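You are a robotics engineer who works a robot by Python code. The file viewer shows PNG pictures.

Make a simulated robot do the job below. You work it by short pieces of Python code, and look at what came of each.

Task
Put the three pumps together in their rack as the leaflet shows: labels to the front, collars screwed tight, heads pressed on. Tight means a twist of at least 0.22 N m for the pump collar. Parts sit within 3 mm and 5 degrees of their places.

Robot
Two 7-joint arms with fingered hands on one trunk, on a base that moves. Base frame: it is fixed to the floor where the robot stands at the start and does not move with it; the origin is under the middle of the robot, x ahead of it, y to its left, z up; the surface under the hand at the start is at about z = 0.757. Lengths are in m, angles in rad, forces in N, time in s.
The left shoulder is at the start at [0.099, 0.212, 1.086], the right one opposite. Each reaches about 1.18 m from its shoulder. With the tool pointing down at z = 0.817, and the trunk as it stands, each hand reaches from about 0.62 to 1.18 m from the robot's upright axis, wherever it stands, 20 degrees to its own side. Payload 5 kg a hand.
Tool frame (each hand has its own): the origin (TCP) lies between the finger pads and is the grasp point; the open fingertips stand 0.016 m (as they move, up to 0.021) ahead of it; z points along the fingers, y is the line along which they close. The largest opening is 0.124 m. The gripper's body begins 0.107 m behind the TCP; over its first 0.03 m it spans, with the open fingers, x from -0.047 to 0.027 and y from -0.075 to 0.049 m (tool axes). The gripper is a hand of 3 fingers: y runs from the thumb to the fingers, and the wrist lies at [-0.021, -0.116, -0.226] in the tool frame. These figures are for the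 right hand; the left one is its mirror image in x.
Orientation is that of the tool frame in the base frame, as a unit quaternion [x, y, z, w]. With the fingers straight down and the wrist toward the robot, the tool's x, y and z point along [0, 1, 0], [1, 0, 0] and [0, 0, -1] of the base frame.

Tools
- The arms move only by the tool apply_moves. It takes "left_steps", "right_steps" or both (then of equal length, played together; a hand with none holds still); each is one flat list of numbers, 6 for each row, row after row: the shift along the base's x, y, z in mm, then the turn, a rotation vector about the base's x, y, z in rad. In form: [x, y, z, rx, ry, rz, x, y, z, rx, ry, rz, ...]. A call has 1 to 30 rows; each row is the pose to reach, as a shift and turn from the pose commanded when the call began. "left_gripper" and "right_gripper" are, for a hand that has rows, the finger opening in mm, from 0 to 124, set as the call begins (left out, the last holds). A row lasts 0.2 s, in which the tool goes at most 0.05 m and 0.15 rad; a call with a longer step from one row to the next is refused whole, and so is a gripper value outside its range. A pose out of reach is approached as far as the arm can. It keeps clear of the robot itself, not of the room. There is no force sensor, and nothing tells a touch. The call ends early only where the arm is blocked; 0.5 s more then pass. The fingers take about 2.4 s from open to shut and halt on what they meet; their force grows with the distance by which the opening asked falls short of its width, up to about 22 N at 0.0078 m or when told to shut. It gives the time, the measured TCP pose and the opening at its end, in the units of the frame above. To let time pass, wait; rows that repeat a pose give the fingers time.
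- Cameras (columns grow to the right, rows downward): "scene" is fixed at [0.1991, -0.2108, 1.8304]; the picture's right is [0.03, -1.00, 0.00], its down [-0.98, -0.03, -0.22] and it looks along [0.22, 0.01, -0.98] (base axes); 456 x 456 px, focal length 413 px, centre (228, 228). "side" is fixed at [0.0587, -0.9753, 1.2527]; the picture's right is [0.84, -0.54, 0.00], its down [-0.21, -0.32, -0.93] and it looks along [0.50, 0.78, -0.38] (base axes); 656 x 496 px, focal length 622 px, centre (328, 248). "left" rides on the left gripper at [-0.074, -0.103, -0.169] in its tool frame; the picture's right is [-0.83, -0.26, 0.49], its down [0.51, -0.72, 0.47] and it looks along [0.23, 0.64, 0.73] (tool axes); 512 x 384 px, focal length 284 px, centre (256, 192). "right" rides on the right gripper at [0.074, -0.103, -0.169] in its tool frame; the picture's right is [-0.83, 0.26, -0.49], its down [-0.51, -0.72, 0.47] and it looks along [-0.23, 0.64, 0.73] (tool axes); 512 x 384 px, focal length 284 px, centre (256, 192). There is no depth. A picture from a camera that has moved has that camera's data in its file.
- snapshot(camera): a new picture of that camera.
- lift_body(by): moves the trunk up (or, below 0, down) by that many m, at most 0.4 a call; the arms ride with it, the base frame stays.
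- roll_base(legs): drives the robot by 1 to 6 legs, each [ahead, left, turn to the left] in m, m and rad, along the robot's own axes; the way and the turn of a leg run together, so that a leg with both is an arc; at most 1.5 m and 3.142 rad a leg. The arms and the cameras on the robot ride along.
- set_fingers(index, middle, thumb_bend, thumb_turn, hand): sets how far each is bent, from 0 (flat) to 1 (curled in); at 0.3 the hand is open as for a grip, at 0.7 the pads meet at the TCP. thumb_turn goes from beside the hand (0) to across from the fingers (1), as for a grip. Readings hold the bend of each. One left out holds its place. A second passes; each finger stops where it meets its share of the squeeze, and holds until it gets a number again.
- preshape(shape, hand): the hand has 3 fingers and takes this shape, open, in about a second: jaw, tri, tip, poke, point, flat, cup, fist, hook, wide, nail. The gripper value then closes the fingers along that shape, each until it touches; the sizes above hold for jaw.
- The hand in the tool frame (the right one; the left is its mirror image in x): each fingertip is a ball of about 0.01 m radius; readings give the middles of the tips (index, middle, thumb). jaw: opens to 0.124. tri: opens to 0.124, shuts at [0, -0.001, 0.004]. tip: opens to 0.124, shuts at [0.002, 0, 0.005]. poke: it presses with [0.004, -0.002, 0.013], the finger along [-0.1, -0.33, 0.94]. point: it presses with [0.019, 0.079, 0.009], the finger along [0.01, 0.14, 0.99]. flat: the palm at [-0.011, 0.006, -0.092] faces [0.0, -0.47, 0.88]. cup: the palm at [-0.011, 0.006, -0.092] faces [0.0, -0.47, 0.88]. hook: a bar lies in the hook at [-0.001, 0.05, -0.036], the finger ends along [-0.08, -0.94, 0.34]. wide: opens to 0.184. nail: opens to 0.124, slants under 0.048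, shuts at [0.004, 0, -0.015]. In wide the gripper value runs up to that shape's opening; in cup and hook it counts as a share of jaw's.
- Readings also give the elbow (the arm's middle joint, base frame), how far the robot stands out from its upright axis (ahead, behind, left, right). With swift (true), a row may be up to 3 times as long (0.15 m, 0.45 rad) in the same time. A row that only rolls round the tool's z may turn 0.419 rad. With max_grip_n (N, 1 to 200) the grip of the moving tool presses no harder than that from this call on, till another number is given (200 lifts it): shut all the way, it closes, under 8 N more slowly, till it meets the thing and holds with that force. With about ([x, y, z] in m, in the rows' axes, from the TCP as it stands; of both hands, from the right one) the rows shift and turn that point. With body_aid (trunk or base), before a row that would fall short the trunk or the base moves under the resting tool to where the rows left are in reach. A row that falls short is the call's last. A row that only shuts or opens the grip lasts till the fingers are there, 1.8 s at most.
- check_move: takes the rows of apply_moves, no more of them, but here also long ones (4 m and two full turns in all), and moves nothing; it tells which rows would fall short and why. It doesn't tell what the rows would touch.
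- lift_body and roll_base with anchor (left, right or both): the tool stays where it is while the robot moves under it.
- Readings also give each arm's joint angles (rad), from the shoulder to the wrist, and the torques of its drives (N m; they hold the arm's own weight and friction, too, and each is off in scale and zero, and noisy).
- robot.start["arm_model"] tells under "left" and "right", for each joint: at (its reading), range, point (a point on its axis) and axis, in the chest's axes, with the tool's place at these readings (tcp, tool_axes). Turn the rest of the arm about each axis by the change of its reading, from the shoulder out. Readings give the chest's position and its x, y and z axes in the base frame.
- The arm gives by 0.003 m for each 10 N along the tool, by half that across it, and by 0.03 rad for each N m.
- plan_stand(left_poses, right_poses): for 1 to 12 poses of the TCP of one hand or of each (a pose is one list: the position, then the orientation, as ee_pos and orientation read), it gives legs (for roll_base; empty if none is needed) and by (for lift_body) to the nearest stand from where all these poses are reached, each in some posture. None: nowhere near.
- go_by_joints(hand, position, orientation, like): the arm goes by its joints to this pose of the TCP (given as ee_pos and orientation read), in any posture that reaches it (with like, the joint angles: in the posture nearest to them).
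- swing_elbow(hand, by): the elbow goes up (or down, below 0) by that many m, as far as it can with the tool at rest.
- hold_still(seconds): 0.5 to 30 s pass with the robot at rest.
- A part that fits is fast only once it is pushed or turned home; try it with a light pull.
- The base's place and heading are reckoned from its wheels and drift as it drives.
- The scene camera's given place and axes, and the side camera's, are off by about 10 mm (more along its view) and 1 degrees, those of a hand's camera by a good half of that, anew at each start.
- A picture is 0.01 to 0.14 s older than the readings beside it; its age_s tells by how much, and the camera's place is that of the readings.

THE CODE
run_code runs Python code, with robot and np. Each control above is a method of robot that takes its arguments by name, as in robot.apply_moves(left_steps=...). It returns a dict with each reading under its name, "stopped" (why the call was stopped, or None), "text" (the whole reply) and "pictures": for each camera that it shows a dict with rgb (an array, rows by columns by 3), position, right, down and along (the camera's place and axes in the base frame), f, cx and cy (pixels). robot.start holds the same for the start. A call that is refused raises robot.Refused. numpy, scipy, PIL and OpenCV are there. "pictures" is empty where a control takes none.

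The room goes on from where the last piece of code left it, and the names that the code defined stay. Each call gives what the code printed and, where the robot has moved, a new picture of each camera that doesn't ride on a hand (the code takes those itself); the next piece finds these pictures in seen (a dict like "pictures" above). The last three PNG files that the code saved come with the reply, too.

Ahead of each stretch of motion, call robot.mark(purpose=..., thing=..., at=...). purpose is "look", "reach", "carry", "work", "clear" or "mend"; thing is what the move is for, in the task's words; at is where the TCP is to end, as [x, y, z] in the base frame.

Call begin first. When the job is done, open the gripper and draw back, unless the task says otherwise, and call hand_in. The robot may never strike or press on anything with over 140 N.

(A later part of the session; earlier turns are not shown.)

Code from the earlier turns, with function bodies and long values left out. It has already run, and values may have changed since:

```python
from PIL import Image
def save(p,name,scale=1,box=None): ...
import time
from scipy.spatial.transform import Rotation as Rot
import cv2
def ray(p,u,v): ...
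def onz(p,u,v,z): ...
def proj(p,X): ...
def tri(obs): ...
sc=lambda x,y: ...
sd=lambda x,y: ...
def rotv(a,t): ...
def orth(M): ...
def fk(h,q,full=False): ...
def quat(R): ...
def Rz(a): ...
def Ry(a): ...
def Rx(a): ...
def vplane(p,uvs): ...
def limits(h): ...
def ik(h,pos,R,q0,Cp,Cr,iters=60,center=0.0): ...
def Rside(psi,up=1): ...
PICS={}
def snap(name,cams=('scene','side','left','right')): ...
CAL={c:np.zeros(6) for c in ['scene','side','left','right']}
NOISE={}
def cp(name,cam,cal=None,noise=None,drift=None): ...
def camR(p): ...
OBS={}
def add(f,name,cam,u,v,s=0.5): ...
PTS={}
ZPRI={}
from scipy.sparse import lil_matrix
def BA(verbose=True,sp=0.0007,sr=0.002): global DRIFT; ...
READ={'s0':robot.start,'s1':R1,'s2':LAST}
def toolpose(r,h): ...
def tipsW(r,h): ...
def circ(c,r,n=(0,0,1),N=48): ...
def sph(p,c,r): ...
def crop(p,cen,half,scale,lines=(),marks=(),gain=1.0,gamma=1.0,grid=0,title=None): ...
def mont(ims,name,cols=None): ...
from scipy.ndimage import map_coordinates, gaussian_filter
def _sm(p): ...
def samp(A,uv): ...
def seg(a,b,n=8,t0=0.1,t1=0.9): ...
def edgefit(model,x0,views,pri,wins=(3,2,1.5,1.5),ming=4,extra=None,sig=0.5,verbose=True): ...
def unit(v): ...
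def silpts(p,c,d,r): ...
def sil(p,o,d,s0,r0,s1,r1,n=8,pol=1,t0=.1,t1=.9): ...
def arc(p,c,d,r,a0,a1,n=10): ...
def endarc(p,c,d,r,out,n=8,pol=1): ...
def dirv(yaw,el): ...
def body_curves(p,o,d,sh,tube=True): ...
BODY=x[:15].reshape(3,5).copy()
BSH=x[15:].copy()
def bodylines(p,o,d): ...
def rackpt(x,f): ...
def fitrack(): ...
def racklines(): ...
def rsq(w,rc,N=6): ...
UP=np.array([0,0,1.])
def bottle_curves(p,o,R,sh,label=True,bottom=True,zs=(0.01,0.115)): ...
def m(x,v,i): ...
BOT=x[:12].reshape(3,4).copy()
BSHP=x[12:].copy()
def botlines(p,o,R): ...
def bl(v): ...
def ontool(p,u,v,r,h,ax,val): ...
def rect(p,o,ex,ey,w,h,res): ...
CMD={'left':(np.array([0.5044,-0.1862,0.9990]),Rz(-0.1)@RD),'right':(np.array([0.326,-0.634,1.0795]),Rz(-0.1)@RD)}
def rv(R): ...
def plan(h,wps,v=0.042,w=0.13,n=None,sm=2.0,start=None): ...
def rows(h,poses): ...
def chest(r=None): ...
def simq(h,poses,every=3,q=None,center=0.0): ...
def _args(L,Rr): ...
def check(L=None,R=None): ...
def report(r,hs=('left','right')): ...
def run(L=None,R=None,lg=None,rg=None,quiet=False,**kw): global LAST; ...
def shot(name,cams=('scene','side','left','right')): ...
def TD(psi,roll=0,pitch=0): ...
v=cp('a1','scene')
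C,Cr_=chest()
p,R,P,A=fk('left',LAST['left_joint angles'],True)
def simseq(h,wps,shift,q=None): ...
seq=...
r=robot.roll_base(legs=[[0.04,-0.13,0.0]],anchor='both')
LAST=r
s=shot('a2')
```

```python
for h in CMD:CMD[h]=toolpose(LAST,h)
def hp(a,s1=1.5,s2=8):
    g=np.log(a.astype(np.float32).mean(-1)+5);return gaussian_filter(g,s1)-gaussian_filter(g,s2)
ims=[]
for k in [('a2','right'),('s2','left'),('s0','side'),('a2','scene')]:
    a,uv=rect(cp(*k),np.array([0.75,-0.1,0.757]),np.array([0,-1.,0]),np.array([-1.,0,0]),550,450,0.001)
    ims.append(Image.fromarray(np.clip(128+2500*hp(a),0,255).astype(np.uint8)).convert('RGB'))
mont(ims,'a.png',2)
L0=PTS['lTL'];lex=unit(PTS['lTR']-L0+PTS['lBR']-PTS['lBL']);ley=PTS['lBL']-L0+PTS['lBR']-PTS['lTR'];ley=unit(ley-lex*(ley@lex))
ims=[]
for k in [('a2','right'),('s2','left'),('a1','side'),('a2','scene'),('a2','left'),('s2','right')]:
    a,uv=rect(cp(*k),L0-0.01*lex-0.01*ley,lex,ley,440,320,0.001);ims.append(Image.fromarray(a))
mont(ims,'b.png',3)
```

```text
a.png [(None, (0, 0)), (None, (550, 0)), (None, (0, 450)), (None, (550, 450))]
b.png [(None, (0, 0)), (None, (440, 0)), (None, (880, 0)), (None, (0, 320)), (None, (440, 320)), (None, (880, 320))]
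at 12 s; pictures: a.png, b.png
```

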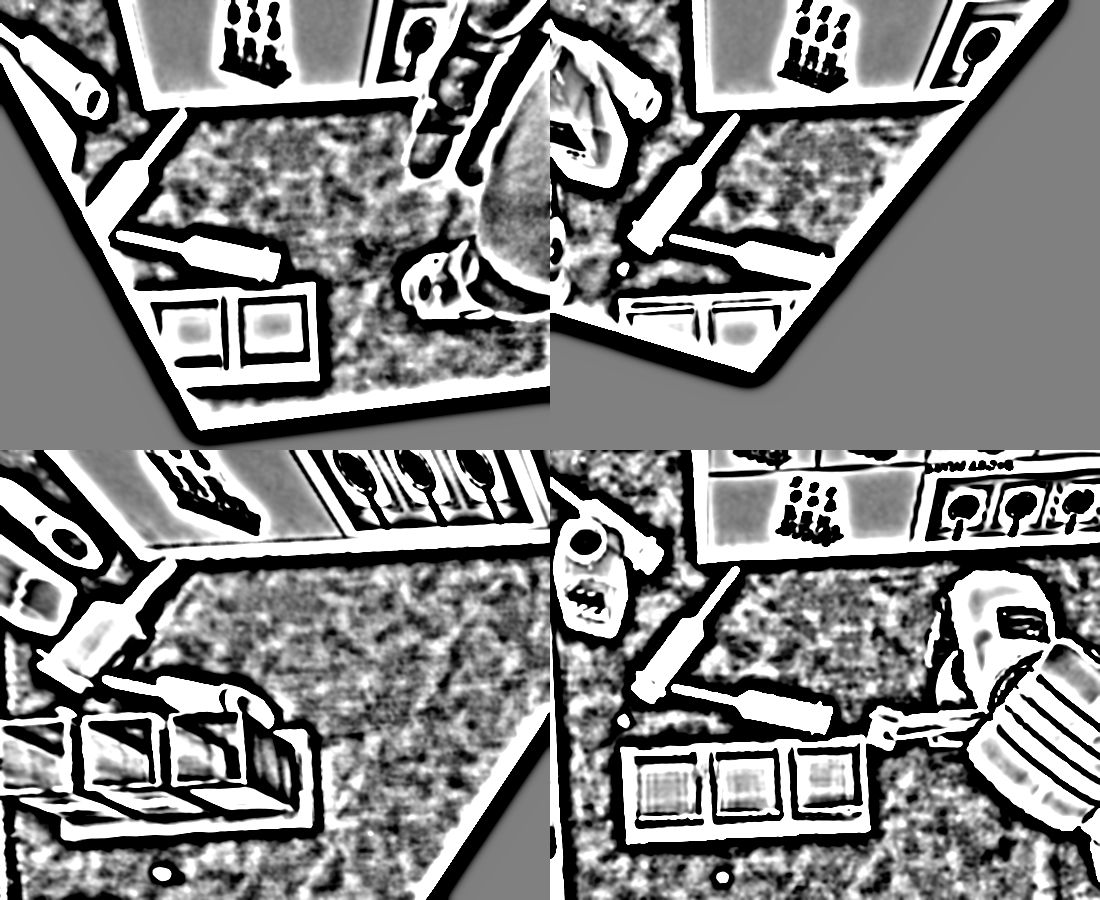

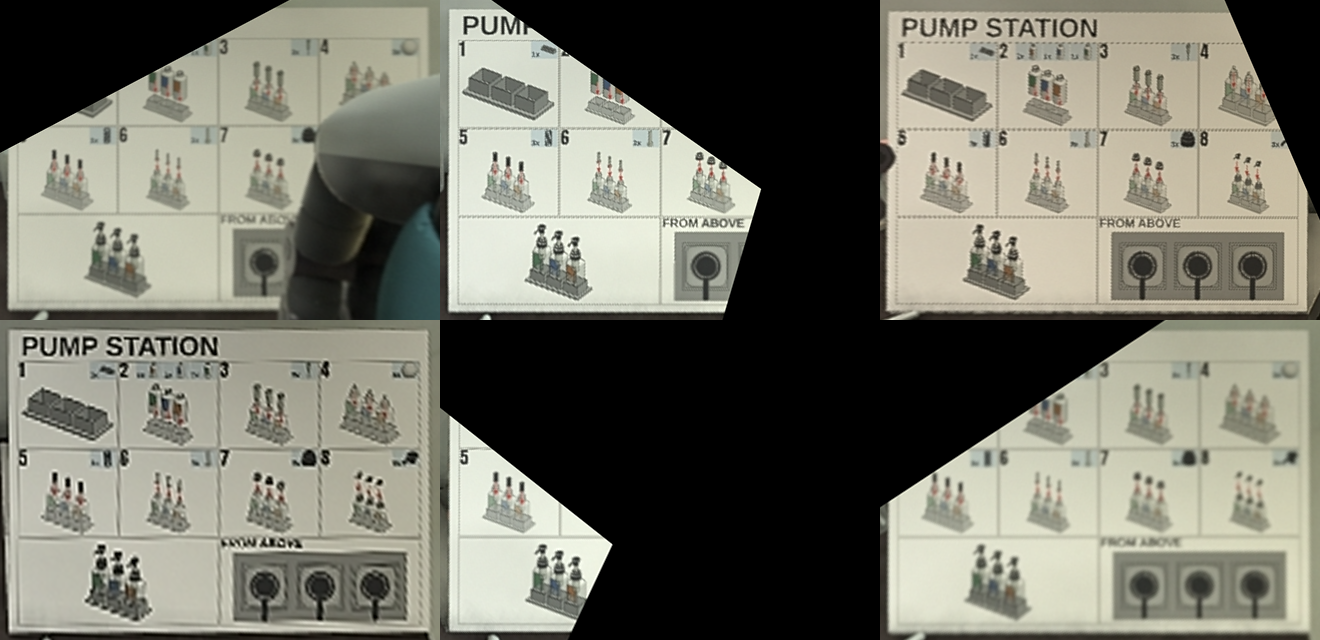

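```python
from scipy.ndimage import binary_erosion,binary_opening
EPOCH={'s0':0,'s1':1,'s2':1,'a1':2}
DRIFT=np.zeros(9)
def cp(name,cam,cal=None,noise=None,drift=None):
    cal=CAL if cal is None else cal;noise=NOISE if noise is None else noise;drift=DRIFT if drift is None else drift
    p=PICS[name][cam]
    if 'R0' not in p:p['R0']=camR(p)
    R0=p['R0'];pos=np.array(p['position'],float);c=cal[cam]
    R=R0@Rot.from_rotvec(c[3:]).as_matrix();pos=pos+R0@c[:3]
    if cam in('left','right'):
        n=noise.get((name,cam))
        if n is not None:R=R@Rot.from_rotvec(n[3:]).as_matrix();pos=pos+n[:3]
        if name in EPOCH:
            d=drift[3*EPOCH[name]:3*EPOCH[name]+3];Z=rotv([0,0,1],d[2]);R=Z@R;pos=Z@pos+[d[0],d[1],0]
    return {'rgb':p['rgb'],'position':pos,'R':R,'f':p['f'],'cx':p['cx'],'cy':p['cy'],'cam':cam,'name':name}
TOOLOBS=[] # (hand, camera key, point in the tool frame, u, v, sigma)
def BA(verbose=True,sp=0.0007,sr=0.002):
    global DRIFT
    feats=[f for f in OBS if len(OBS[f])>=2]
    hp_=sorted({k for f in feats for k in OBS[f] if k[1] in('left','right')})
    cams=['scene','side','left','right']
    for f in feats:
        if f not in PTS:PTS[f]=tri([(cp(*k),o[0],o[1]) for k,o in OBS[f].items()])[0]
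    x0=np.concatenate([CAL[c] for c in cams]+[DRIFT]+[NOISE.get(k,np.zeros(6)) for k in hp_]+[PTS[f] for f in feats])
    o1=33;o2=33+6*len(hp_)
    keys=sorted({k for f in feats for k in OBS[f]})
    idx={k:np.array([i for i,f in enumerate(feats) if k in OBS[f]]) for k in keys}
    uv={k:np.array([OBS[feats[i]][k] for i in idx[k]]) for k in keys}
    zi=[i for i,f in enumerate(feats) if f in ZPRI];zv=np.array([ZPRI[feats[i]] for i in zi]).reshape(-1,2)
    pri=np.concatenate([[.01,.01,.015]+[.017]*3]*2+[[.006,.006,.008]+[.01]*3]*2+[[.004,.004,.005]]*3+[[sp]*3+[sr]*3]*len(hp_))
    def unpack(x):return {c:x[6*i:6*i+6] for i,c in enumerate(cams)},{k:x[o1+6*i:o1+6*i+6] for i,k in enumerate(hp_)},x[24:33],x[o2:].reshape(-1,3)
    def res(x):
        cal,noi,dr,X=unpack(x);out=[x[:o2]/pri]
        for k in keys:out.append(((proj(cp(*k,cal,noi,dr),X[idx[k]])-uv[k][:,:2])/uv[k][:,2:]).ravel())
        if zi:out.append((X[zi,2]-zv[:,0])/zv[:,1])
        for h,k,pt,u,v_,s_ in TOOLOBS:
            P_,R_=toolpose(READ[k[0]],h);out.append((proj(cp(*k,cal,{},np.zeros(9)),P_+R_@pt)-[u,v_])/s_)
        return np.concatenate(out)
    n=len(res(x0));Sp=lil_matrix((n,len(x0)),dtype=bool);Sp[np.arange(o2),np.arange(o2)]=True;r0=o2
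    for k in keys:
        m=2*len(idx[k]);ci=cams.index(k[1]);Sp[r0:r0+m,6*ci:6*ci+6]=True
        if k in hp_:
            j=o1+6*hp_.index(k);Sp[r0:r0+m,j:j+6]=True
            if k[0] in EPOCH:Sp[r0:r0+m,24:33]=True
        for a,i in enumerate(idx[k]):Sp[r0+2*a:r0+2*a+2,o2+3*i:o2+3*i+3]=True
        r0+=m
    for a,i in enumerate(zi):Sp[r0+a,o2+3*i+2]=True
    if TOOLOBS:Sp[r0+len(zi):,:24]=True
    from scipy.optimize._numdiff import approx_derivative,group_columns
    Sp=Sp.tocsr();grp=group_columns(Sp);x=x0.copy()
    for it in range(6):
        rr=res(x);J=approx_derivative(res,x,method='2-point',abs_step=1e-6,sparsity=(Sp,grp))
        w=1/np.sqrt(1+(rr/2.)**2);w[:o2]=1
        Jw=J.multiply(w[:,None]).tocsr();H=(Jw.T@Jw).toarray();x=x-np.linalg.solve(H,Jw.T@(rr*w))
    sd_=np.sqrt(np.diag(np.linalg.solve(H,np.eye(len(H))[:,:24])[:24]))
    cal,noi,dr,X=unpack(x)
    CAL.update({c:cal[c].copy() for c in cams});NOISE.update({k:v.copy() for k,v in noi.items()});DRIFT=dr.copy()
    for f,p in zip(feats,X):PTS[f]=p.copy()
    if verbose:
        for i,c in enumerate(cams):print(c,np.round(CAL[c]*1000,1),'+-',np.round(sd_[6*i:6*i+6]*1000,1))
        print('drift',np.round(DRIFT*1000,1))
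        for k in keys:
            e=proj(cp(*k),X[idx[k]])-uv[k][:,:2];en=np.linalg.norm(e,axis=1);j=en.argmax()
            if verbose is True or k[0] in verbose:print(k,len(e),'med',round(np.median(en),2),'max',round(en[j],1),feats[idx[k][j]],np.round(NOISE.get(k,np.zeros(0))*1000,1))
        if TOOLOBS:print('tool',np.round(rr[-2*len(TOOLOBS):],1))
TO=np.array([0.83,0.26,0.757]);TEX=np.array([0,-1.,0]);TEY=np.array([-1.,0,0]);TW,TH=960,620
def tablemap(k):
    v=cp(*k);a,uv=rect(v,TO,TEX,TEY,TW,TH,0.001);H_,W_=v['rgb'].shape[:2]
    gx,gy=np.meshgrid(np.arange(TW)*.001,np.arange(TH)*.001);X=TO+gx[...,None]*TEX+gy[...,None]*TEY
    front=((X-v['position'])@v['R'][:,2])>0.03
    raw=gaussian_filter(v['rgb'].astype(np.float32),(1,1,0));g=raw.mean(-1);lg=np.log(g+5)
    gr=np.hypot(*np.gradient(lg));m=(g>15)&(g<95)&(raw[...,0]>raw[...,1]-1)&(raw[...,0]<1.45*raw[...,2]+2)&(gr<0.03)
    m=binary_erosion(binary_opening(m,iterations=1),iterations=2)
    m=(cv2.remap(m.astype(np.uint8),uv[...,0],uv[...,1],cv2.INTER_NEAREST)>0)&front
    G=np.log(a.astype(np.float32).mean(-1)+5);mf=m.astype(np.float32)
    nb=lambda s:cv2.GaussianBlur(G*mf,(0,0),s)/(cv2.GaussianBlur(mf,(0,0),s)+1e-6)
    return (nb(1.8)-nb(8))*mf,mf
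def leafmap(k):
    v=cp(*k);a,uv=rect(v,L0-0.01*lex-0.01*ley,lex,ley,440,320,0.001);H_,W_=v['rgb'].shape[:2]
    m=((uv[...,0]>2)&(uv[...,1]>2)&(uv[...,0]<W_-3)&(uv[...,1]<H_-3)&(((L0+0.2*lex+0.15*ley-v['position'])@v['R'][:,2])>0.03)).astype(np.float32)
    m[:14]=0;m[-16:]=0;m[:,:14]=0;m[:,-14:]=0
    G=a.astype(np.float32).mean(-1)
    nb=lambda s:cv2.GaussianBlur(G*m,(0,0),s)/(cv2.GaussianBlur(m,(0,0),s)+1e-6)
    return (nb(1.5)-nb(6))*m,m
def ncc(A,Am,B,Bm,x,y,h,s,minf=0.6):
    if x-h-s<0 or y-h-s<0 or x+h+s>A.shape[1] or y+h+s>A.shape[0]:return None
    a=A[y-h:y+h,x-h:x+h];am=Am[y-h:y+h,x-h:x+h];b=B[y-h-s:y+h+s,x-h-s:x+h+s];bm=Bm[y-h-s:y+h+s,x-h-s:x+h+s]
    if (am*bm[s:-s,s:-s]).mean()<minf:return None
    f=lambda I,T:cv2.matchTemplate(I.astype(np.float32),T.astype(np.float32),cv2.TM_CCORR)
    c=f(b,a)/np.sqrt(np.maximum(f(b*b,am)*f(bm,a*a),1e-14));j,i=np.unravel_index(c.argmax(),c.shape)
    if min(i,j)<1 or max(i,j)>2*s-1:return None
    g=np.array([c[j,i+1]-c[j,i-1],c[j+1,i]-c[j-1,i]])/2;xy=(c[j+1,i+1]+c[j-1,i-1]-c[j+1,i-1]-c[j-1,i+1])/4
    Hh=np.array([[c[j,i+1]+c[j,i-1]-2*c[j,i],xy],[xy,c[j+1,i]+c[j-1,i]-2*c[j,i]]])
    if np.linalg.eigvalsh(Hh).max()>-0.008:return None
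    return np.array([i-s,j-s])-np.linalg.solve(Hh,g),c[j,i]
def mkref(k,fn,o,ex,ey,grid,tag):
    A,Am=fn(k);v=cp(*k);return {'A':A,'Am':Am,'k':k,'fn':fn,'o':o,'ex':ex,'ey':ey,'grid':grid,'tag':tag,'uv':{g:proj(v,o+g[0]*.001*ex+g[1]*.001*ey) for g in grid}}
def matchref(ref,k,h,s,thr,sig):
    B,Bm=ref['fn'](k);v=cp(*k);n=0;D=[]
    for g in ref['grid']:
        f=f"{ref['tag']}{g[0]}_{g[1]}"
        if f in OBS:OBS[f].pop(k,None)
        m=ncc(ref['A'],ref['Am'],B,Bm,*g,h,s)
        if m is None or m[1]<thr:continue
        X=ref['o']+(g[0]+m[0][0])*.001*ref['ex']+(g[1]+m[0][1])*.001*ref['ey']
        pxmm=v['f']*0.001/np.linalg.norm(X-v['position'])
        add(f,*k,*proj(v,X),max(0.25,sig*pxmm));add(f,*ref['k'],*ref['uv'][g],0.25);n+=1;D.append(m[0])
        if ref['tag']=='T':ZPRI[f]=(0.757,0.0002)
    return n,(np.round(np.median(D,0),1) if D else None)
TREF=mkref(('s2','scene'),tablemap,TO,TEX,TEY,[(x,y) for x in range(40,TW-30,40) for y in range(40,TH-30,40)],'T')
# fill the reference from the other pictures of the fixed camera
acc=0;w=0
for n in['s0','s1','s2','a1','a2']:
    A,Am=tablemap((n,'scene'));Am2=cv2.erode(Am,np.ones((3,3)));acc=acc+A*Am2;w=w+Am2
TREF['A']=(acc/np.maximum(w,1)).astype(np.float32);TREF['Am']=(w>=2).astype(np.float32);TREF['A']*=TREF['Am']
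LREF=mkref(('a1','side'),leafmap,L0-0.01*lex-0.01*ley,lex,ley,[(x,y) for x in range(45,400,40) for y in range(45,300,40)],'L')
def automatch(k,s=7):
    print(k,'table',matchref(TREF,k,24,s,0.72,0.6) if k[1]!='scene' else None,'leaflet',matchref(LREF,k,20,s,0.85,0.35) if k[1]!='side' else None)
for k in [('s0','side'),('s2','scene'),('s0','left'),('s0','right'),('s2','left'),('s2','right'),('a1','left'),('a1','right'),('a2','left'),('a2','right')]:automatch(k)
# middle fingertips as seen by the hand cameras
TOOLOBS[:]=[('left',('s2','left'),np.array(READ['s2']['left_fingertips'][1]),185+190/5,125+322/5,2.0),('right',('s2','right'),np.array(READ['s2']['right_fingertips'][1]),245+234/5,125+319/5,2.0)]
t0=time.time();BA();print(time.time()-t0)
```

```text
('s0', 'side') table (28, array([1.8, 0.2])) leaflet None
('s2', 'scene') table None leaflet (60, array([ 1.3, -0.5]))
('s0', 'left') table (0, None) leaflet (0, None)
('s0', 'right') table (14, array([-3.6, -2.2])) leaflet (47, array([-2.9, -2.7]))
('s2', 'left') table (5, array([-0.6,  0.2])) leaflet (34, array([ 2.2, -0.3]))
('s2', 'right') table (28, array([ 0.3, -0. ])) leaflet (48, array([ 1.3, -0.7]))
('a1', 'left') table (0, None) leaflet (9, array([2.5, 1.2]))
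('a1', 'right') table (12, array([-2.3, -2.8])) leaflet (36, array([-1.5, -3.8]))
('a2', 'left') table (0, None) leaflet (9, array([ 2.7, -0. ]))
('a2', 'right') table (13, array([-0.3, -2.8])) leaflet (36, array([ 0.8, -3.5]))
scene [ 3.9  8.7 -4.6 11.9  8.4  7.3] +- [2.8 2.9 3.5 2.2 2.1 3.9]
side [ 5.1  0.6 -1.   0.7  0.3  6.6] +- [3.9 1.5 3.4 1.6 3.7 2. ]
left [-4.8  1.4  3.8 -5.   0.  -5.4] +- [1.7 1.6 1.8 3.2 3.  3.1]
right [ 0.6  1.9  9.  -3.4  5.3 -3. ] +- [1.7 1.5 1.9 2.7 2.5 3.1]
drift [-0.3 -1.8 -1.7  1.4  1.   0.   0.9 -1.5 -0.3]
('a1', 'left') 9 med 0.03 max 0.1 L125_245 [ 0.2  0.1  0.1  0.1 -0.9 -0.3]
('a1', 'right') 48 med 0.05 max 0.3 T760_440 [-0.1 -0.2 -0.4 -1.4 -0.9 -0.2]
('a1', 'side') 62 med 0.05 max 0.3 L45_285 []
('a2', 'left') 9 med 0.04 max 0.1 L85_245 [-0.  -0.1  0.   0.2  0.4 -0.1]
('a2', 'right') 49 med 0.05 max 0.5 T680_320 [ 0.   0.2 -0.1 -0.4 -0.6 -0.4]
('s0', 'left') 3 med 0.17 max 0.3 cap2 [-0.1  0.1 -0.1 -0.5 -0.   0. ]
('s0', 'right') 67 med 0.08 max 1.3 tip2 [ 0.1 -0.2  0.   0.9  1.2  0.8]
('s0', 'scene') 27 med 0.26 max 0.8 ballmid []
('s0', 'side') 60 med 0.2 max 1.0 lBL []
('s2', 'left') 51 med 0.09 max 0.7 tip3 [ 0.  -0.1 -0.1  0.   0.6  0.2]
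('s2', 'right') 82 med 0.09 max 0.8 lBL [ 0.   0.2  0.5  0.8  0.4 -0.3]
('s2', 'scene') 95 med 0.07 max 0.3 L165_245 []
tool [-0.2  0.2  0.2  0.1]
0.7984859943389893
at 12 s; pictures: none, as the robot has not moved
```

```python
def fitbodies(views,which,x0=None):
    def m(x,v,i):
        out=[]
        for a,b in enumerate(which):out+=body_curves(v,x[5*a:5*a+3],dirv(*x[5*a+3:5*a+5]),BSH)
        return out
    x,s,T=edgefit(m,BODY[which].ravel(),views,[.003,.003,.003,.03,.03]*len(which),ming=8,wins=(4,3,2,1.5))
    BODY[which]=x.reshape(-1,5);print(BODY[which])
fitbodies([cp('s0','scene'),cp('s0','side'),cp('s2','left'),cp('a2','right')],[0,1,2])
RK=fitrack()
def fitbots(views,skip,shape=False):
    global BSHP
    def m(x,v,i):
        out=[]
        for b in range(3):
            if (i,b) in skip:continue
            out+=bottle_curves(v,x[4*b:4*b+3],rotv(UP,x[4*b+3]),x[12:],bottom=not(v['cam']=='side' and b==0))
        return out
    x,s,T=edgefit(m,[*BOT.ravel(),*BSHP],views,[.003,.003,.002,.1,.003,.003,.0005,.1,.003,.003,.0005,.1]+[.002*shape]*7,wins=(3,2,2,1.5,1.5))
    BOT[:]=x[:12].reshape(3,4);BSHP=x[12:].copy();print(BOT,np.degrees(BOT[:,3]),BSHP)
VV=[cp('s0','scene'),cp('s0','side'),cp('s2','left'),cp('s2','scene'),cp('a2','left')]
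fitbots(VV,[(2,0),(2,1),(3,0),(3,2)],True)
v=VV[4];mont([crop(v,(310,240),(150,144),4,sum([botlines(v,b[:3],rotv(UP,b[3])) for b in BOT],[]))],'a.png')
d3=dirv(*BODY[2,3:]);g3=BODY[2,:3]+d3*0.037;psi3=np.degrees(BODY[2,3])-90;print(g3,psi3)
Rg3=TD(psi3,7)
PR=plan('right',[(g3+[0.004,-0.015,0.14],Rg3),(g3+[0.008,0,0.075],Rg3)],v=0.035)
Rgr=TD(np.degrees(BOT[0,3])-90)
PL=plan('left',[((0.525,0.165,0.995),Rgr),((BOT[0,0],BOT[0,1],0.955),Rgr)],n=len(PR),v=0.035)
simq('right',PR);q=simq('left',PL);simq('left',[((BOT[0,0],BOT[0,1],0.87),Rgr),((BOT[0,0],BOT[0,1],1.0),Rgr)],1,q);_=check(PL,PR)
```

```text
fit [(188, 192, 0.16), (141, 192, 0.13), (169, 192, 0.17), (169, 192, 0.13)]
[[ 0.6413 -0.1937  0.7751  0.9009 -0.0526]
 [ 0.5138 -0.2006  0.7741 -0.6267 -0.0541]
 [ 0.4793 -0.3621  0.7744  1.3397 -0.056 ]]
[ 0.4125 -0.2937  0.0544  0.0775  0.0314  0.8059  0.0464  0.1203  0.7655] 1.3981319168830928
fit [(194, 198, 0.15), (162, 186, 0.19), (66, 74, 0.19), (50, 50, 0.11), (138, 198, 0.15)]
[[ 0.5299  0.1852  0.7661  1.2919]
 [ 0.6337  0.0568  0.7574 -2.1414]
 [ 0.5956 -0.1455  0.7576 -0.2589]] [  74.023  -122.6942  -14.8334] [0.028  0.0101 0.1565 0.0172 0.0215 0.0767 0.1169]
a.png [((160, 96, 4), (0, 0))]
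[ 0.4878 -0.3261  0.7723] -13.24355673822491
r 2 [ 0.468 -0.389  0.945] [ 1.08  0.59 -0.87  2.15  0.48 -1.85  1.18] err 0.0 marg 0.16 elb [ 0.19 -0.76  1.01]
r 5 [ 0.494 -0.333  0.878] [ 1.07  0.48 -0.97  1.98  0.37 -1.78  1.22] err 0.0 marg 0.23 elb [ 0.2  -0.71  0.98]
r 7 [ 0.496 -0.326  0.847] [ 1.04  0.46 -0.99  1.94  0.34 -1.73  1.23] err 0.0 marg 0.28 elb [ 0.2  -0.7   0.98]
l 2 [0.521 0.093 1.001] [ 1.33  1.33 -1.05  1.98  1.14 -0.97  0.48] err 0.0 marg 0.53 elb [0.03 0.37 1.24]
l 5 [0.527 0.172 0.977] [ 1.29  1.39 -1.07  1.84  1.31 -0.84  0.21] err 0.0 marg 0.67 elb [0.01 0.38 1.25]
l 7 [0.53  0.185 0.955] [ 1.27  1.39 -1.08  1.8   1.32 -0.8   0.17] err 0.0 marg 0.71 elb [0.01 0.37 1.24]
l 0 [0.53  0.185 0.87 ] [ 1.18  1.34 -1.14  1.73  1.25 -0.67  0.18] err 0.0 marg 0.78 elb [0.02 0.37 1.22]
l 1 [0.53  0.185 1.   ] [ 1.32  1.4  -1.05  1.82  1.36 -0.87  0.16] err 0.0 marg 0.69 elb [0.   0.38 1.26]
check 8 8 every row is in reach
left fingertips at the last pose, as now bent (base frame): [[0.577, 0.164, 0.951], [0.583, 0.186, 0.951], [0.479, 0.2, 0.952]]
right fingertips at the last pose, as now bent (base frame): [[0.524, -0.325, 0.839], [0.52, -0.348, 0.839], [0.465, -0.319, 0.847]]
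at 12 s; pictures: scene, side, a.png
```

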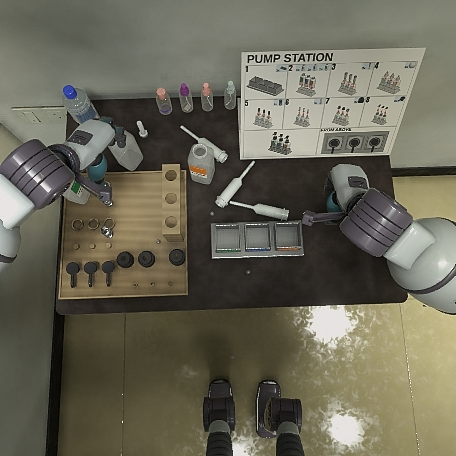

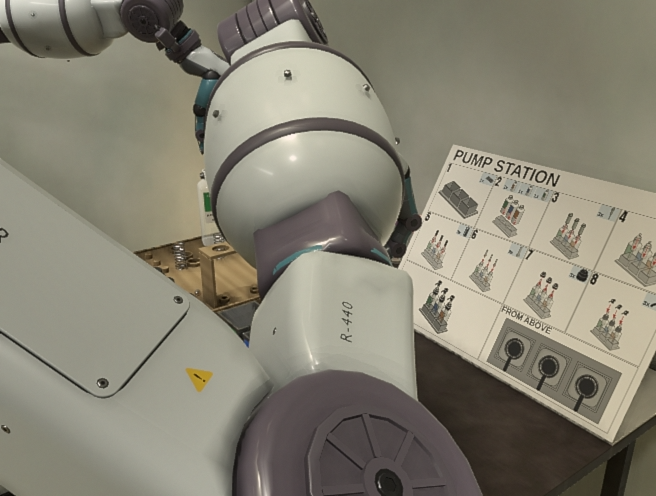

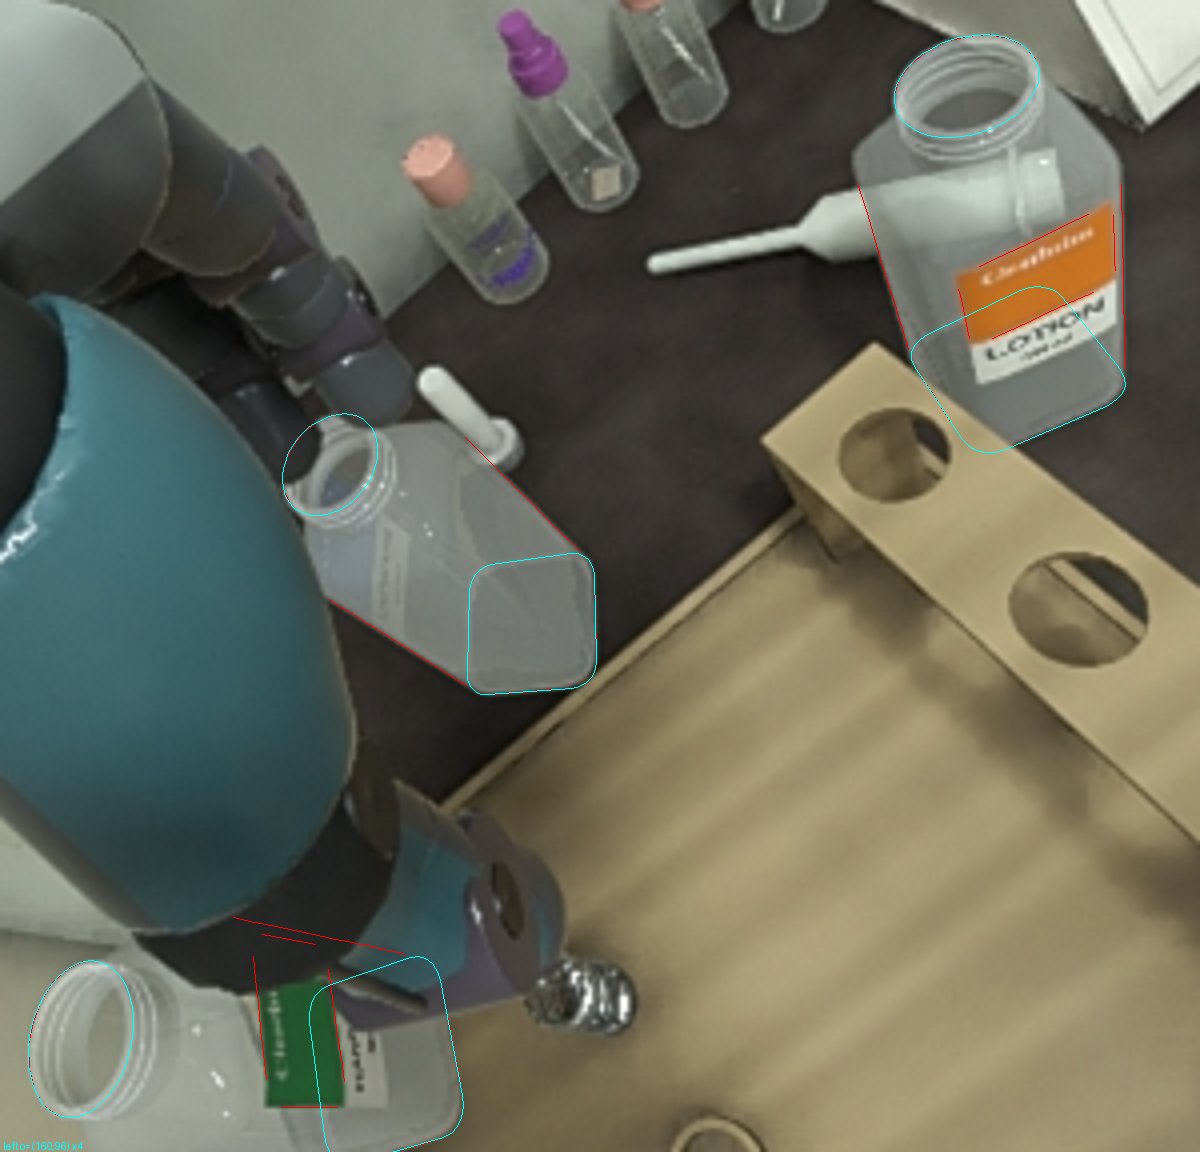

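```python
robot.mark(purpose='reach',thing='green bottle (left hand), pump body behind the rack (right hand)',at=[0.53,0.185,0.872])
r=run(PL,PR)
s=shot('a3')
for k in [('a3','left'),('a3','right')]:automatch(k)
BA(['a2','a3'])
vl,vr=cp('a3','left'),cp('a3','right')
mont([crop(vl,(256,192),(256,192),2,sum([botlines(vl,b[:3],rotv(UP,b[3])) for b in BOT],[]))],'left.png')
mont([crop(vr,(256,192),(256,192),2,sum([bodylines(vr,b[:3],dirv(*b[3:])) for b in BODY],[])+racklines()+[(sph(vr,t,.01),(0,255,0)) for t in tipsW(LAST,'right')])],'right.png')
```

```text
left t 14.4 pos [0.5301 0.1854 0.9556] dev mm [0.2 0.2 0.6] mrad [0. 0. 2.] w 0.0843 q [1.237, 1.384, -1.047, 1.803, 1.311, -0.805, 0.173] elb [0.0076, 0.374, 1.2447]
   tips [[-0.0082, 0.0517, 0.0044], [0.0145, 0.0512, 0.0047], [0.0002, -0.0537, 0.0041]] bend [0.43, 0.43, 0.43, 0.99] tq [25.33, 23.13, 18.72, 7.75, -0.49, 0.85, -0.06]
right t 14.4 pos [ 0.4953 -0.3264  0.8495] dev mm [-0.5 -0.3  2.2] mrad [-2.  6. -2.] w 0.0379 q [1.045, 0.464, -0.995, 1.939, 0.34, -1.731, 1.232] elb [0.1948, -0.7015, 0.9773]
   tips [[0.0081, 0.0288, 0.0053], [-0.015, 0.0293, 0.0055], [0.0003, -0.0318, 0.0043]] bend [0.57, 0.57, 0.58, 1.0] tq [32.46, 2.44, 14.77, 11.59, -1.14, 0.64, 0.36]
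('a3', 'left') table (0, None) leaflet (0, None)
('a3', 'right') table (2, array([-4. , -2.7])) leaflet (20, array([-1.6, -0.5]))
scene [ 3.3  9.4 -7.5 11.4  8.7  6.3] +- [2.7 2.9 3.  2.2 1.9 3.5]
side [ 4.9  0.  -3.7  0.2 -0.5  6.1] +- [3.6 1.4 3.  1.5 3.3 1.9]
left [-5.5  1.6  2.8 -5.9  1.  -5.5] +- [1.7 1.5 1.7 3.  2.8 3. ]
right [ 1.1  2.   7.3 -3.7  5.5 -3.4] +- [1.6 1.4 1.6 2.5 2.1 2.8]
drift [-0.6 -2.1 -1.   0.7  0.3  0.9  0.5 -1.8  0.3]
('a2', 'left') 9 med 0.04 max 0.1 L125_205 [-0.1 -0.1 -0.  -0.   0.5 -0. ]
('a2', 'right') 49 med 0.05 max 0.6 T680_320 [-0.1  0.2 -0.4 -0.7 -0.8 -1.2]
('a3', 'right') 22 med 0.07 max 0.6 L125_165 [ 0.2 -0.   0.8  0.9  0.7  1.7]
tool [ 0.2 -0.1 -0.2 -0. ]
left.png [((0, 0, 2), (0, 0))]
right.png [((0, 0, 2), (0, 0))]
at 14 s; pictures: scene, side, left.png, right.png
```

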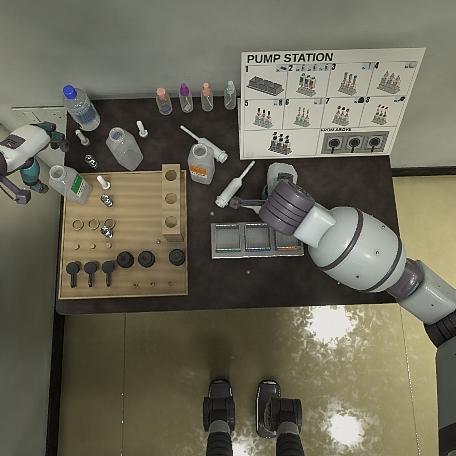

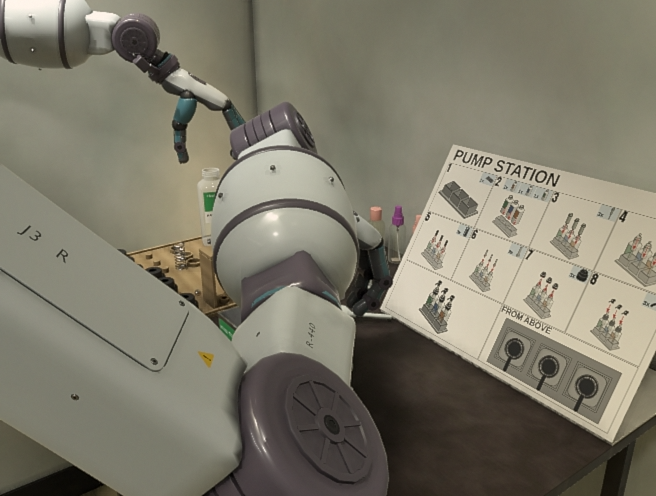

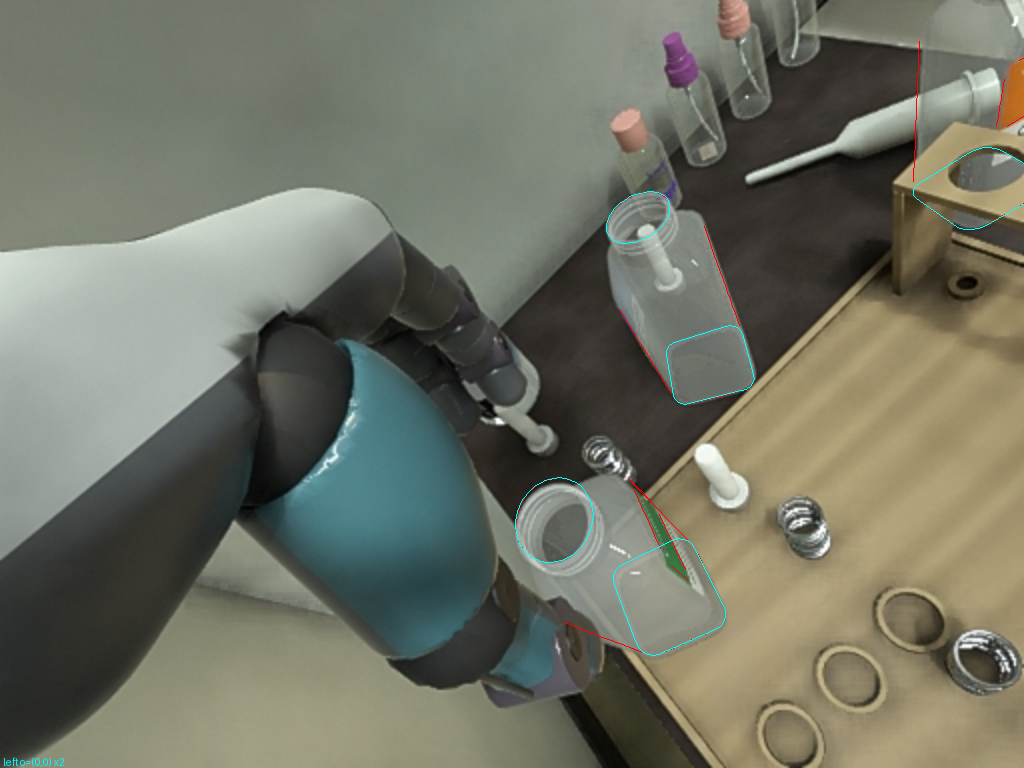

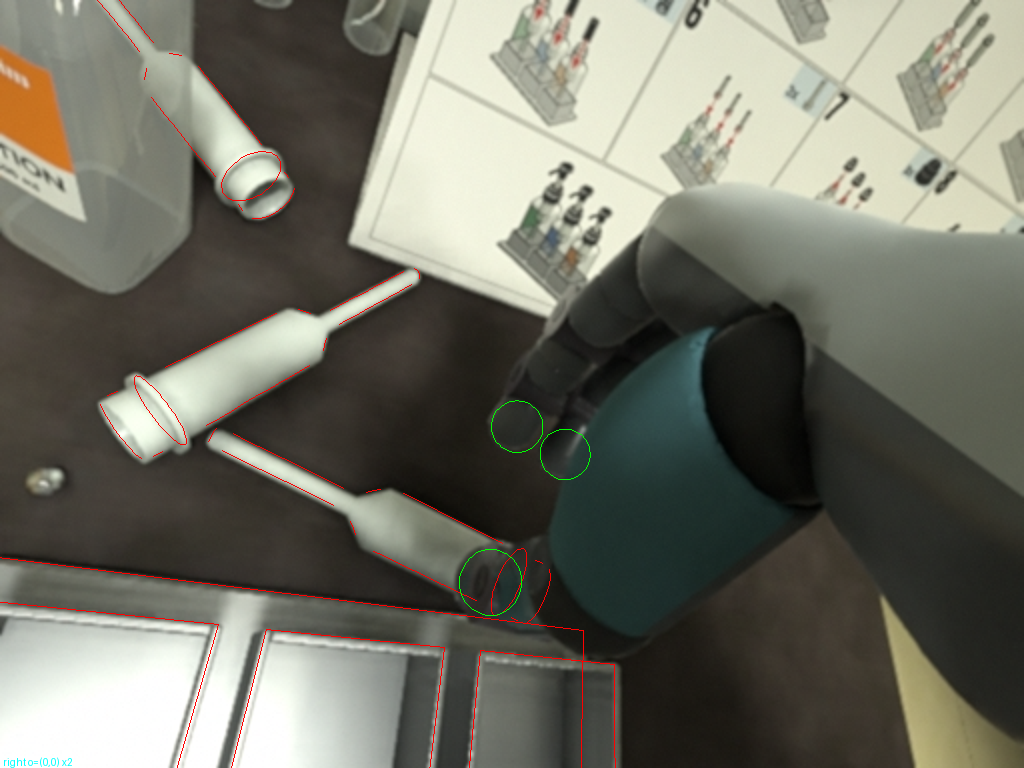

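```python
print('IP a3',ontool(vr,484/2,580/2,READ['a3'],'right',0,0.0115),'MCP',ontool(vr,541/2,570/2,READ['a3'],'right',0,0.012))
print('IP s2',ontool(cp('s2','right'),185+202/5,305+(590-450)/5,READ['s2'],'right',0,0.0115))
v=cp('a1','side');r_=READ['a1']
for n,(u,w,xx) in {'thIP':(655,480,-.0115),'midPIP':(824,446,-.026),'midDIP':(793,502,-.026),'idxPIP':(778,430,0),'idxDIP':(757,478,0)}.items():print(n,ontool(v,u/2,w/2,r_,'right',0,xx))
mont([crop(v,(365,230),(65,50),6,[(sph(v,t,.01),(0,255,0)) for t in tipsW(r_,'right')],gamma=.6),crop(vr,(265,260),(65,75),5,[(sph(vr,t,.01),(0,255,0)) for t in tipsW(LAST,'right')],gamma=.6)],'a.png')
fitbodies([cp('s0','scene'),cp('s0','side'),cp('s2','left'),cp('a2','right'),cp('a3','right')],[0,1,2]);RK=fitrack()
```

```text
IP a3 [ 0.0115 -0.0413 -0.0174] MCP [ 0.012  -0.0467 -0.0502]
IP s2 [ 0.0115 -0.0628 -0.0155]
thIP [-0.0115 -0.0364 -0.0203]
midPIP [-0.026   0.0603 -0.0398]
midDIP [-0.026   0.0448 -0.0068]
idxPIP [ 0.      0.0444 -0.0416]
idxDIP [ 0.      0.0344 -0.0126]
a.png [((300, 180, 6), (0, 0)), ((200, 185, 5), (780, 0))]
fit [(188, 192, 0.15), (142, 192, 0.12), (170, 192, 0.16), (170, 192, 0.13), (153, 192, 0.16)]
[[ 0.6406 -0.1933  0.775   0.903  -0.0513]
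 [ 0.5127 -0.2005  0.7742 -0.6255 -0.0537]
 [ 0.4784 -0.3621  0.7744  1.342  -0.0534]]
[ 0.4112 -0.2938  0.0555  0.0776  0.0315  0.806   0.0466  0.1206  0.7655] 1.392571346044349
at 14 s; pictures: a.png
```

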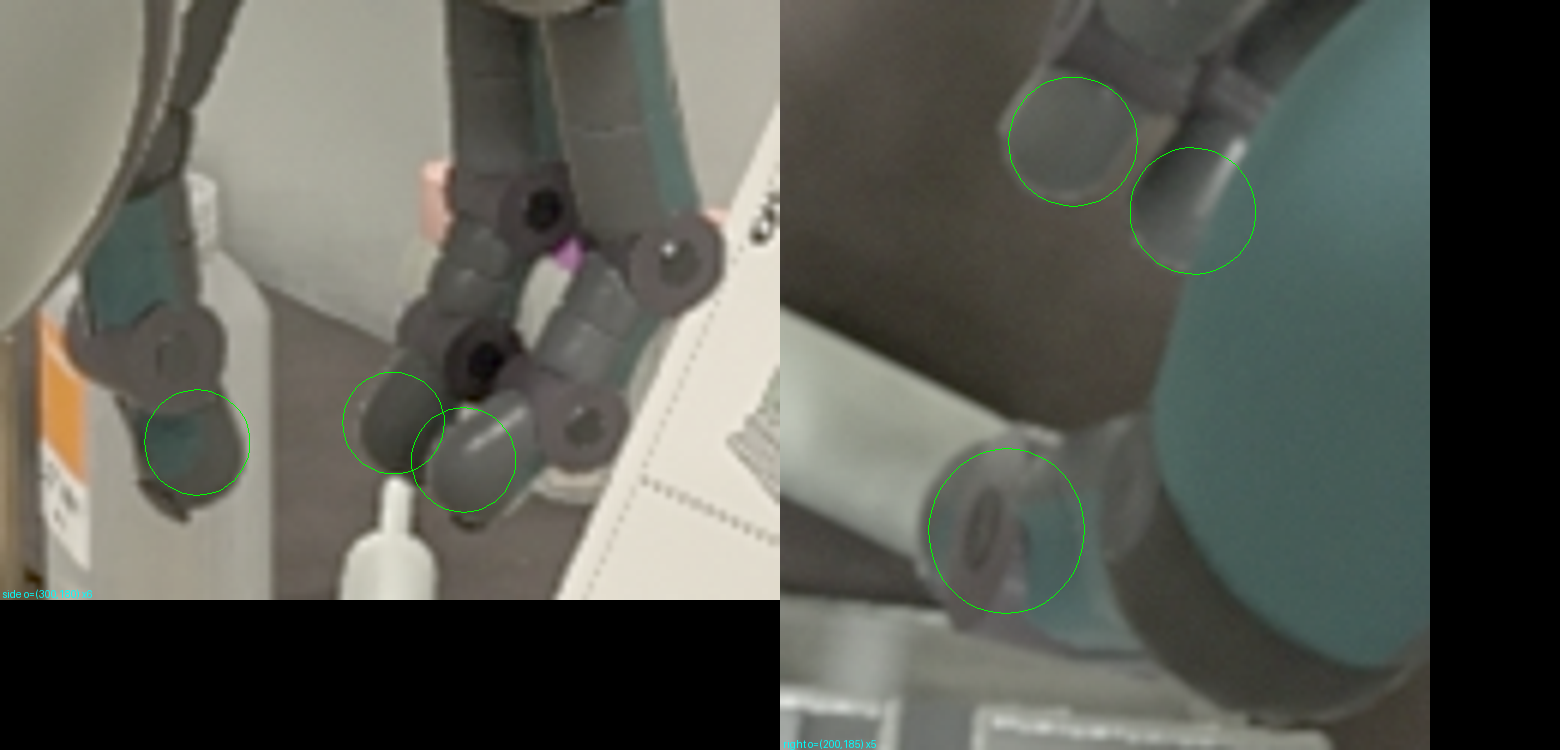

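```python
d3=dirv(*BODY[2,3:]);g3=BODY[2,:3]+d3*0.038;psi3=np.degrees(BODY[2,3])-90
Rg3=TD(psi3,10);yh=Rz(psi3)@[1,0,0]
G3=g3+0.009*yh;G3[2]=0.7805;print(G3)
PR=plan('right',[(G3+[0,0,0.03],Rg3),(G3,Rg3,0.012)],v=0.025)
GG=np.array([BOT[0,0],BOT[0,1],BOT[0,2]+0.106])+Rgr@[-0.001,0.001,0]
PL=plan('left',[(GG,Rgr)],v=0.025,n=len(PR))
r=run(PL,PR)
s=shot('a4')
for k in [('a4','right')]:automatch(k)
BA(['a4'])
vl,vr=cp('a4','left'),cp('a4','right')
mont([crop(vl,(256,192),(256,192),2,sum([botlines(vl,b[:3],rotv(UP,b[3])) for b in BOT],[]))],'left.png')
mont([crop(vr,(256,260),(120,100),5,sum([bodylines(vr,b[:3],dirv(*b[3:])) for b in BODY],[])+racklines()+[(sph(vr,t,.01),(0,255,0)) for t in tipsW(LAST,'right')],gamma=.7)],'right.png')
```

```text
[ 0.4957 -0.3272  0.7805]
left t 16.1 pos [0.5305 0.185  0.8722] dev mm [-0.   1.   0.1] mrad [0. 0. 2.] w 0.0843 q [1.171, 1.332, -1.121, 1.737, 1.234, -0.675, 0.19] elb [0.0198, 0.3628, 1.2174]
   tips [[-0.0082, 0.0517, 0.0044], [0.0145, 0.0512, 0.0047], [0.0002, -0.0537, 0.0041]] bend [0.43, 0.43, 0.43, 0.99] tq [26.05, 24.46, 18.19, 7.46, -0.49, 0.87, -0.04]
right t 16.1 pos [ 0.4944 -0.3282  0.7806] dev mm [-1.3 -1.   0.1] mrad [ 4.  0. -3.] w 0.0379 q [0.983, 0.454, -1.004, 1.838, 0.326, -1.623, 1.215] elb [0.1774, -0.7001, 0.9572]
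   tips [[0.0081, 0.0288, 0.0053], [-0.015, 0.0293, 0.0055], [0.0003, -0.0318, 0.0043]] bend [0.57, 0.57, 0.58, 1.0] tq [32.19, 2.01, 13.12, 12.51, -0.91, 0.54, 0.38]
('a4', 'right') table (2, array([-1.2, -2. ])) leaflet (9, array([ 1.7, -1.4]))
scene [ 2.6  9.9 -8.6 11.4  9.4  7.4] +- [2.6 2.8 2.6 2.2 1.9 3.4]
side [ 3.6 -0.3 -5.  -0.2  0.6  6.4] +- [3.5 1.4 2.7 1.5 3.2 1.9]
left [-5.9  1.8  2.5 -5.5  1.9 -5. ] +- [1.6 1.5 1.6 3.  2.7 3. ]
right [ 0.9  2.2  6.5 -4.3  6.4 -2.9] +- [1.5 1.4 1.4 2.4 2.  2.8]
drift [-0.5 -2.3 -1.1  0.4  0.2  0.6  0.6 -2.   0.1]
('a4', 'right') 11 med 0.06 max 0.4 T760_360 [-0.1  0.6  0.5  0.6 -0.2 -0.6]
tool [ 0.3 -0.1 -0.2 -0.2]
left.png [((0, 0, 2), (0, 0))]
right.png [((136, 160, 5), (0, 0))]
at 16 s; pictures: scene, side, left.png, right.png
```

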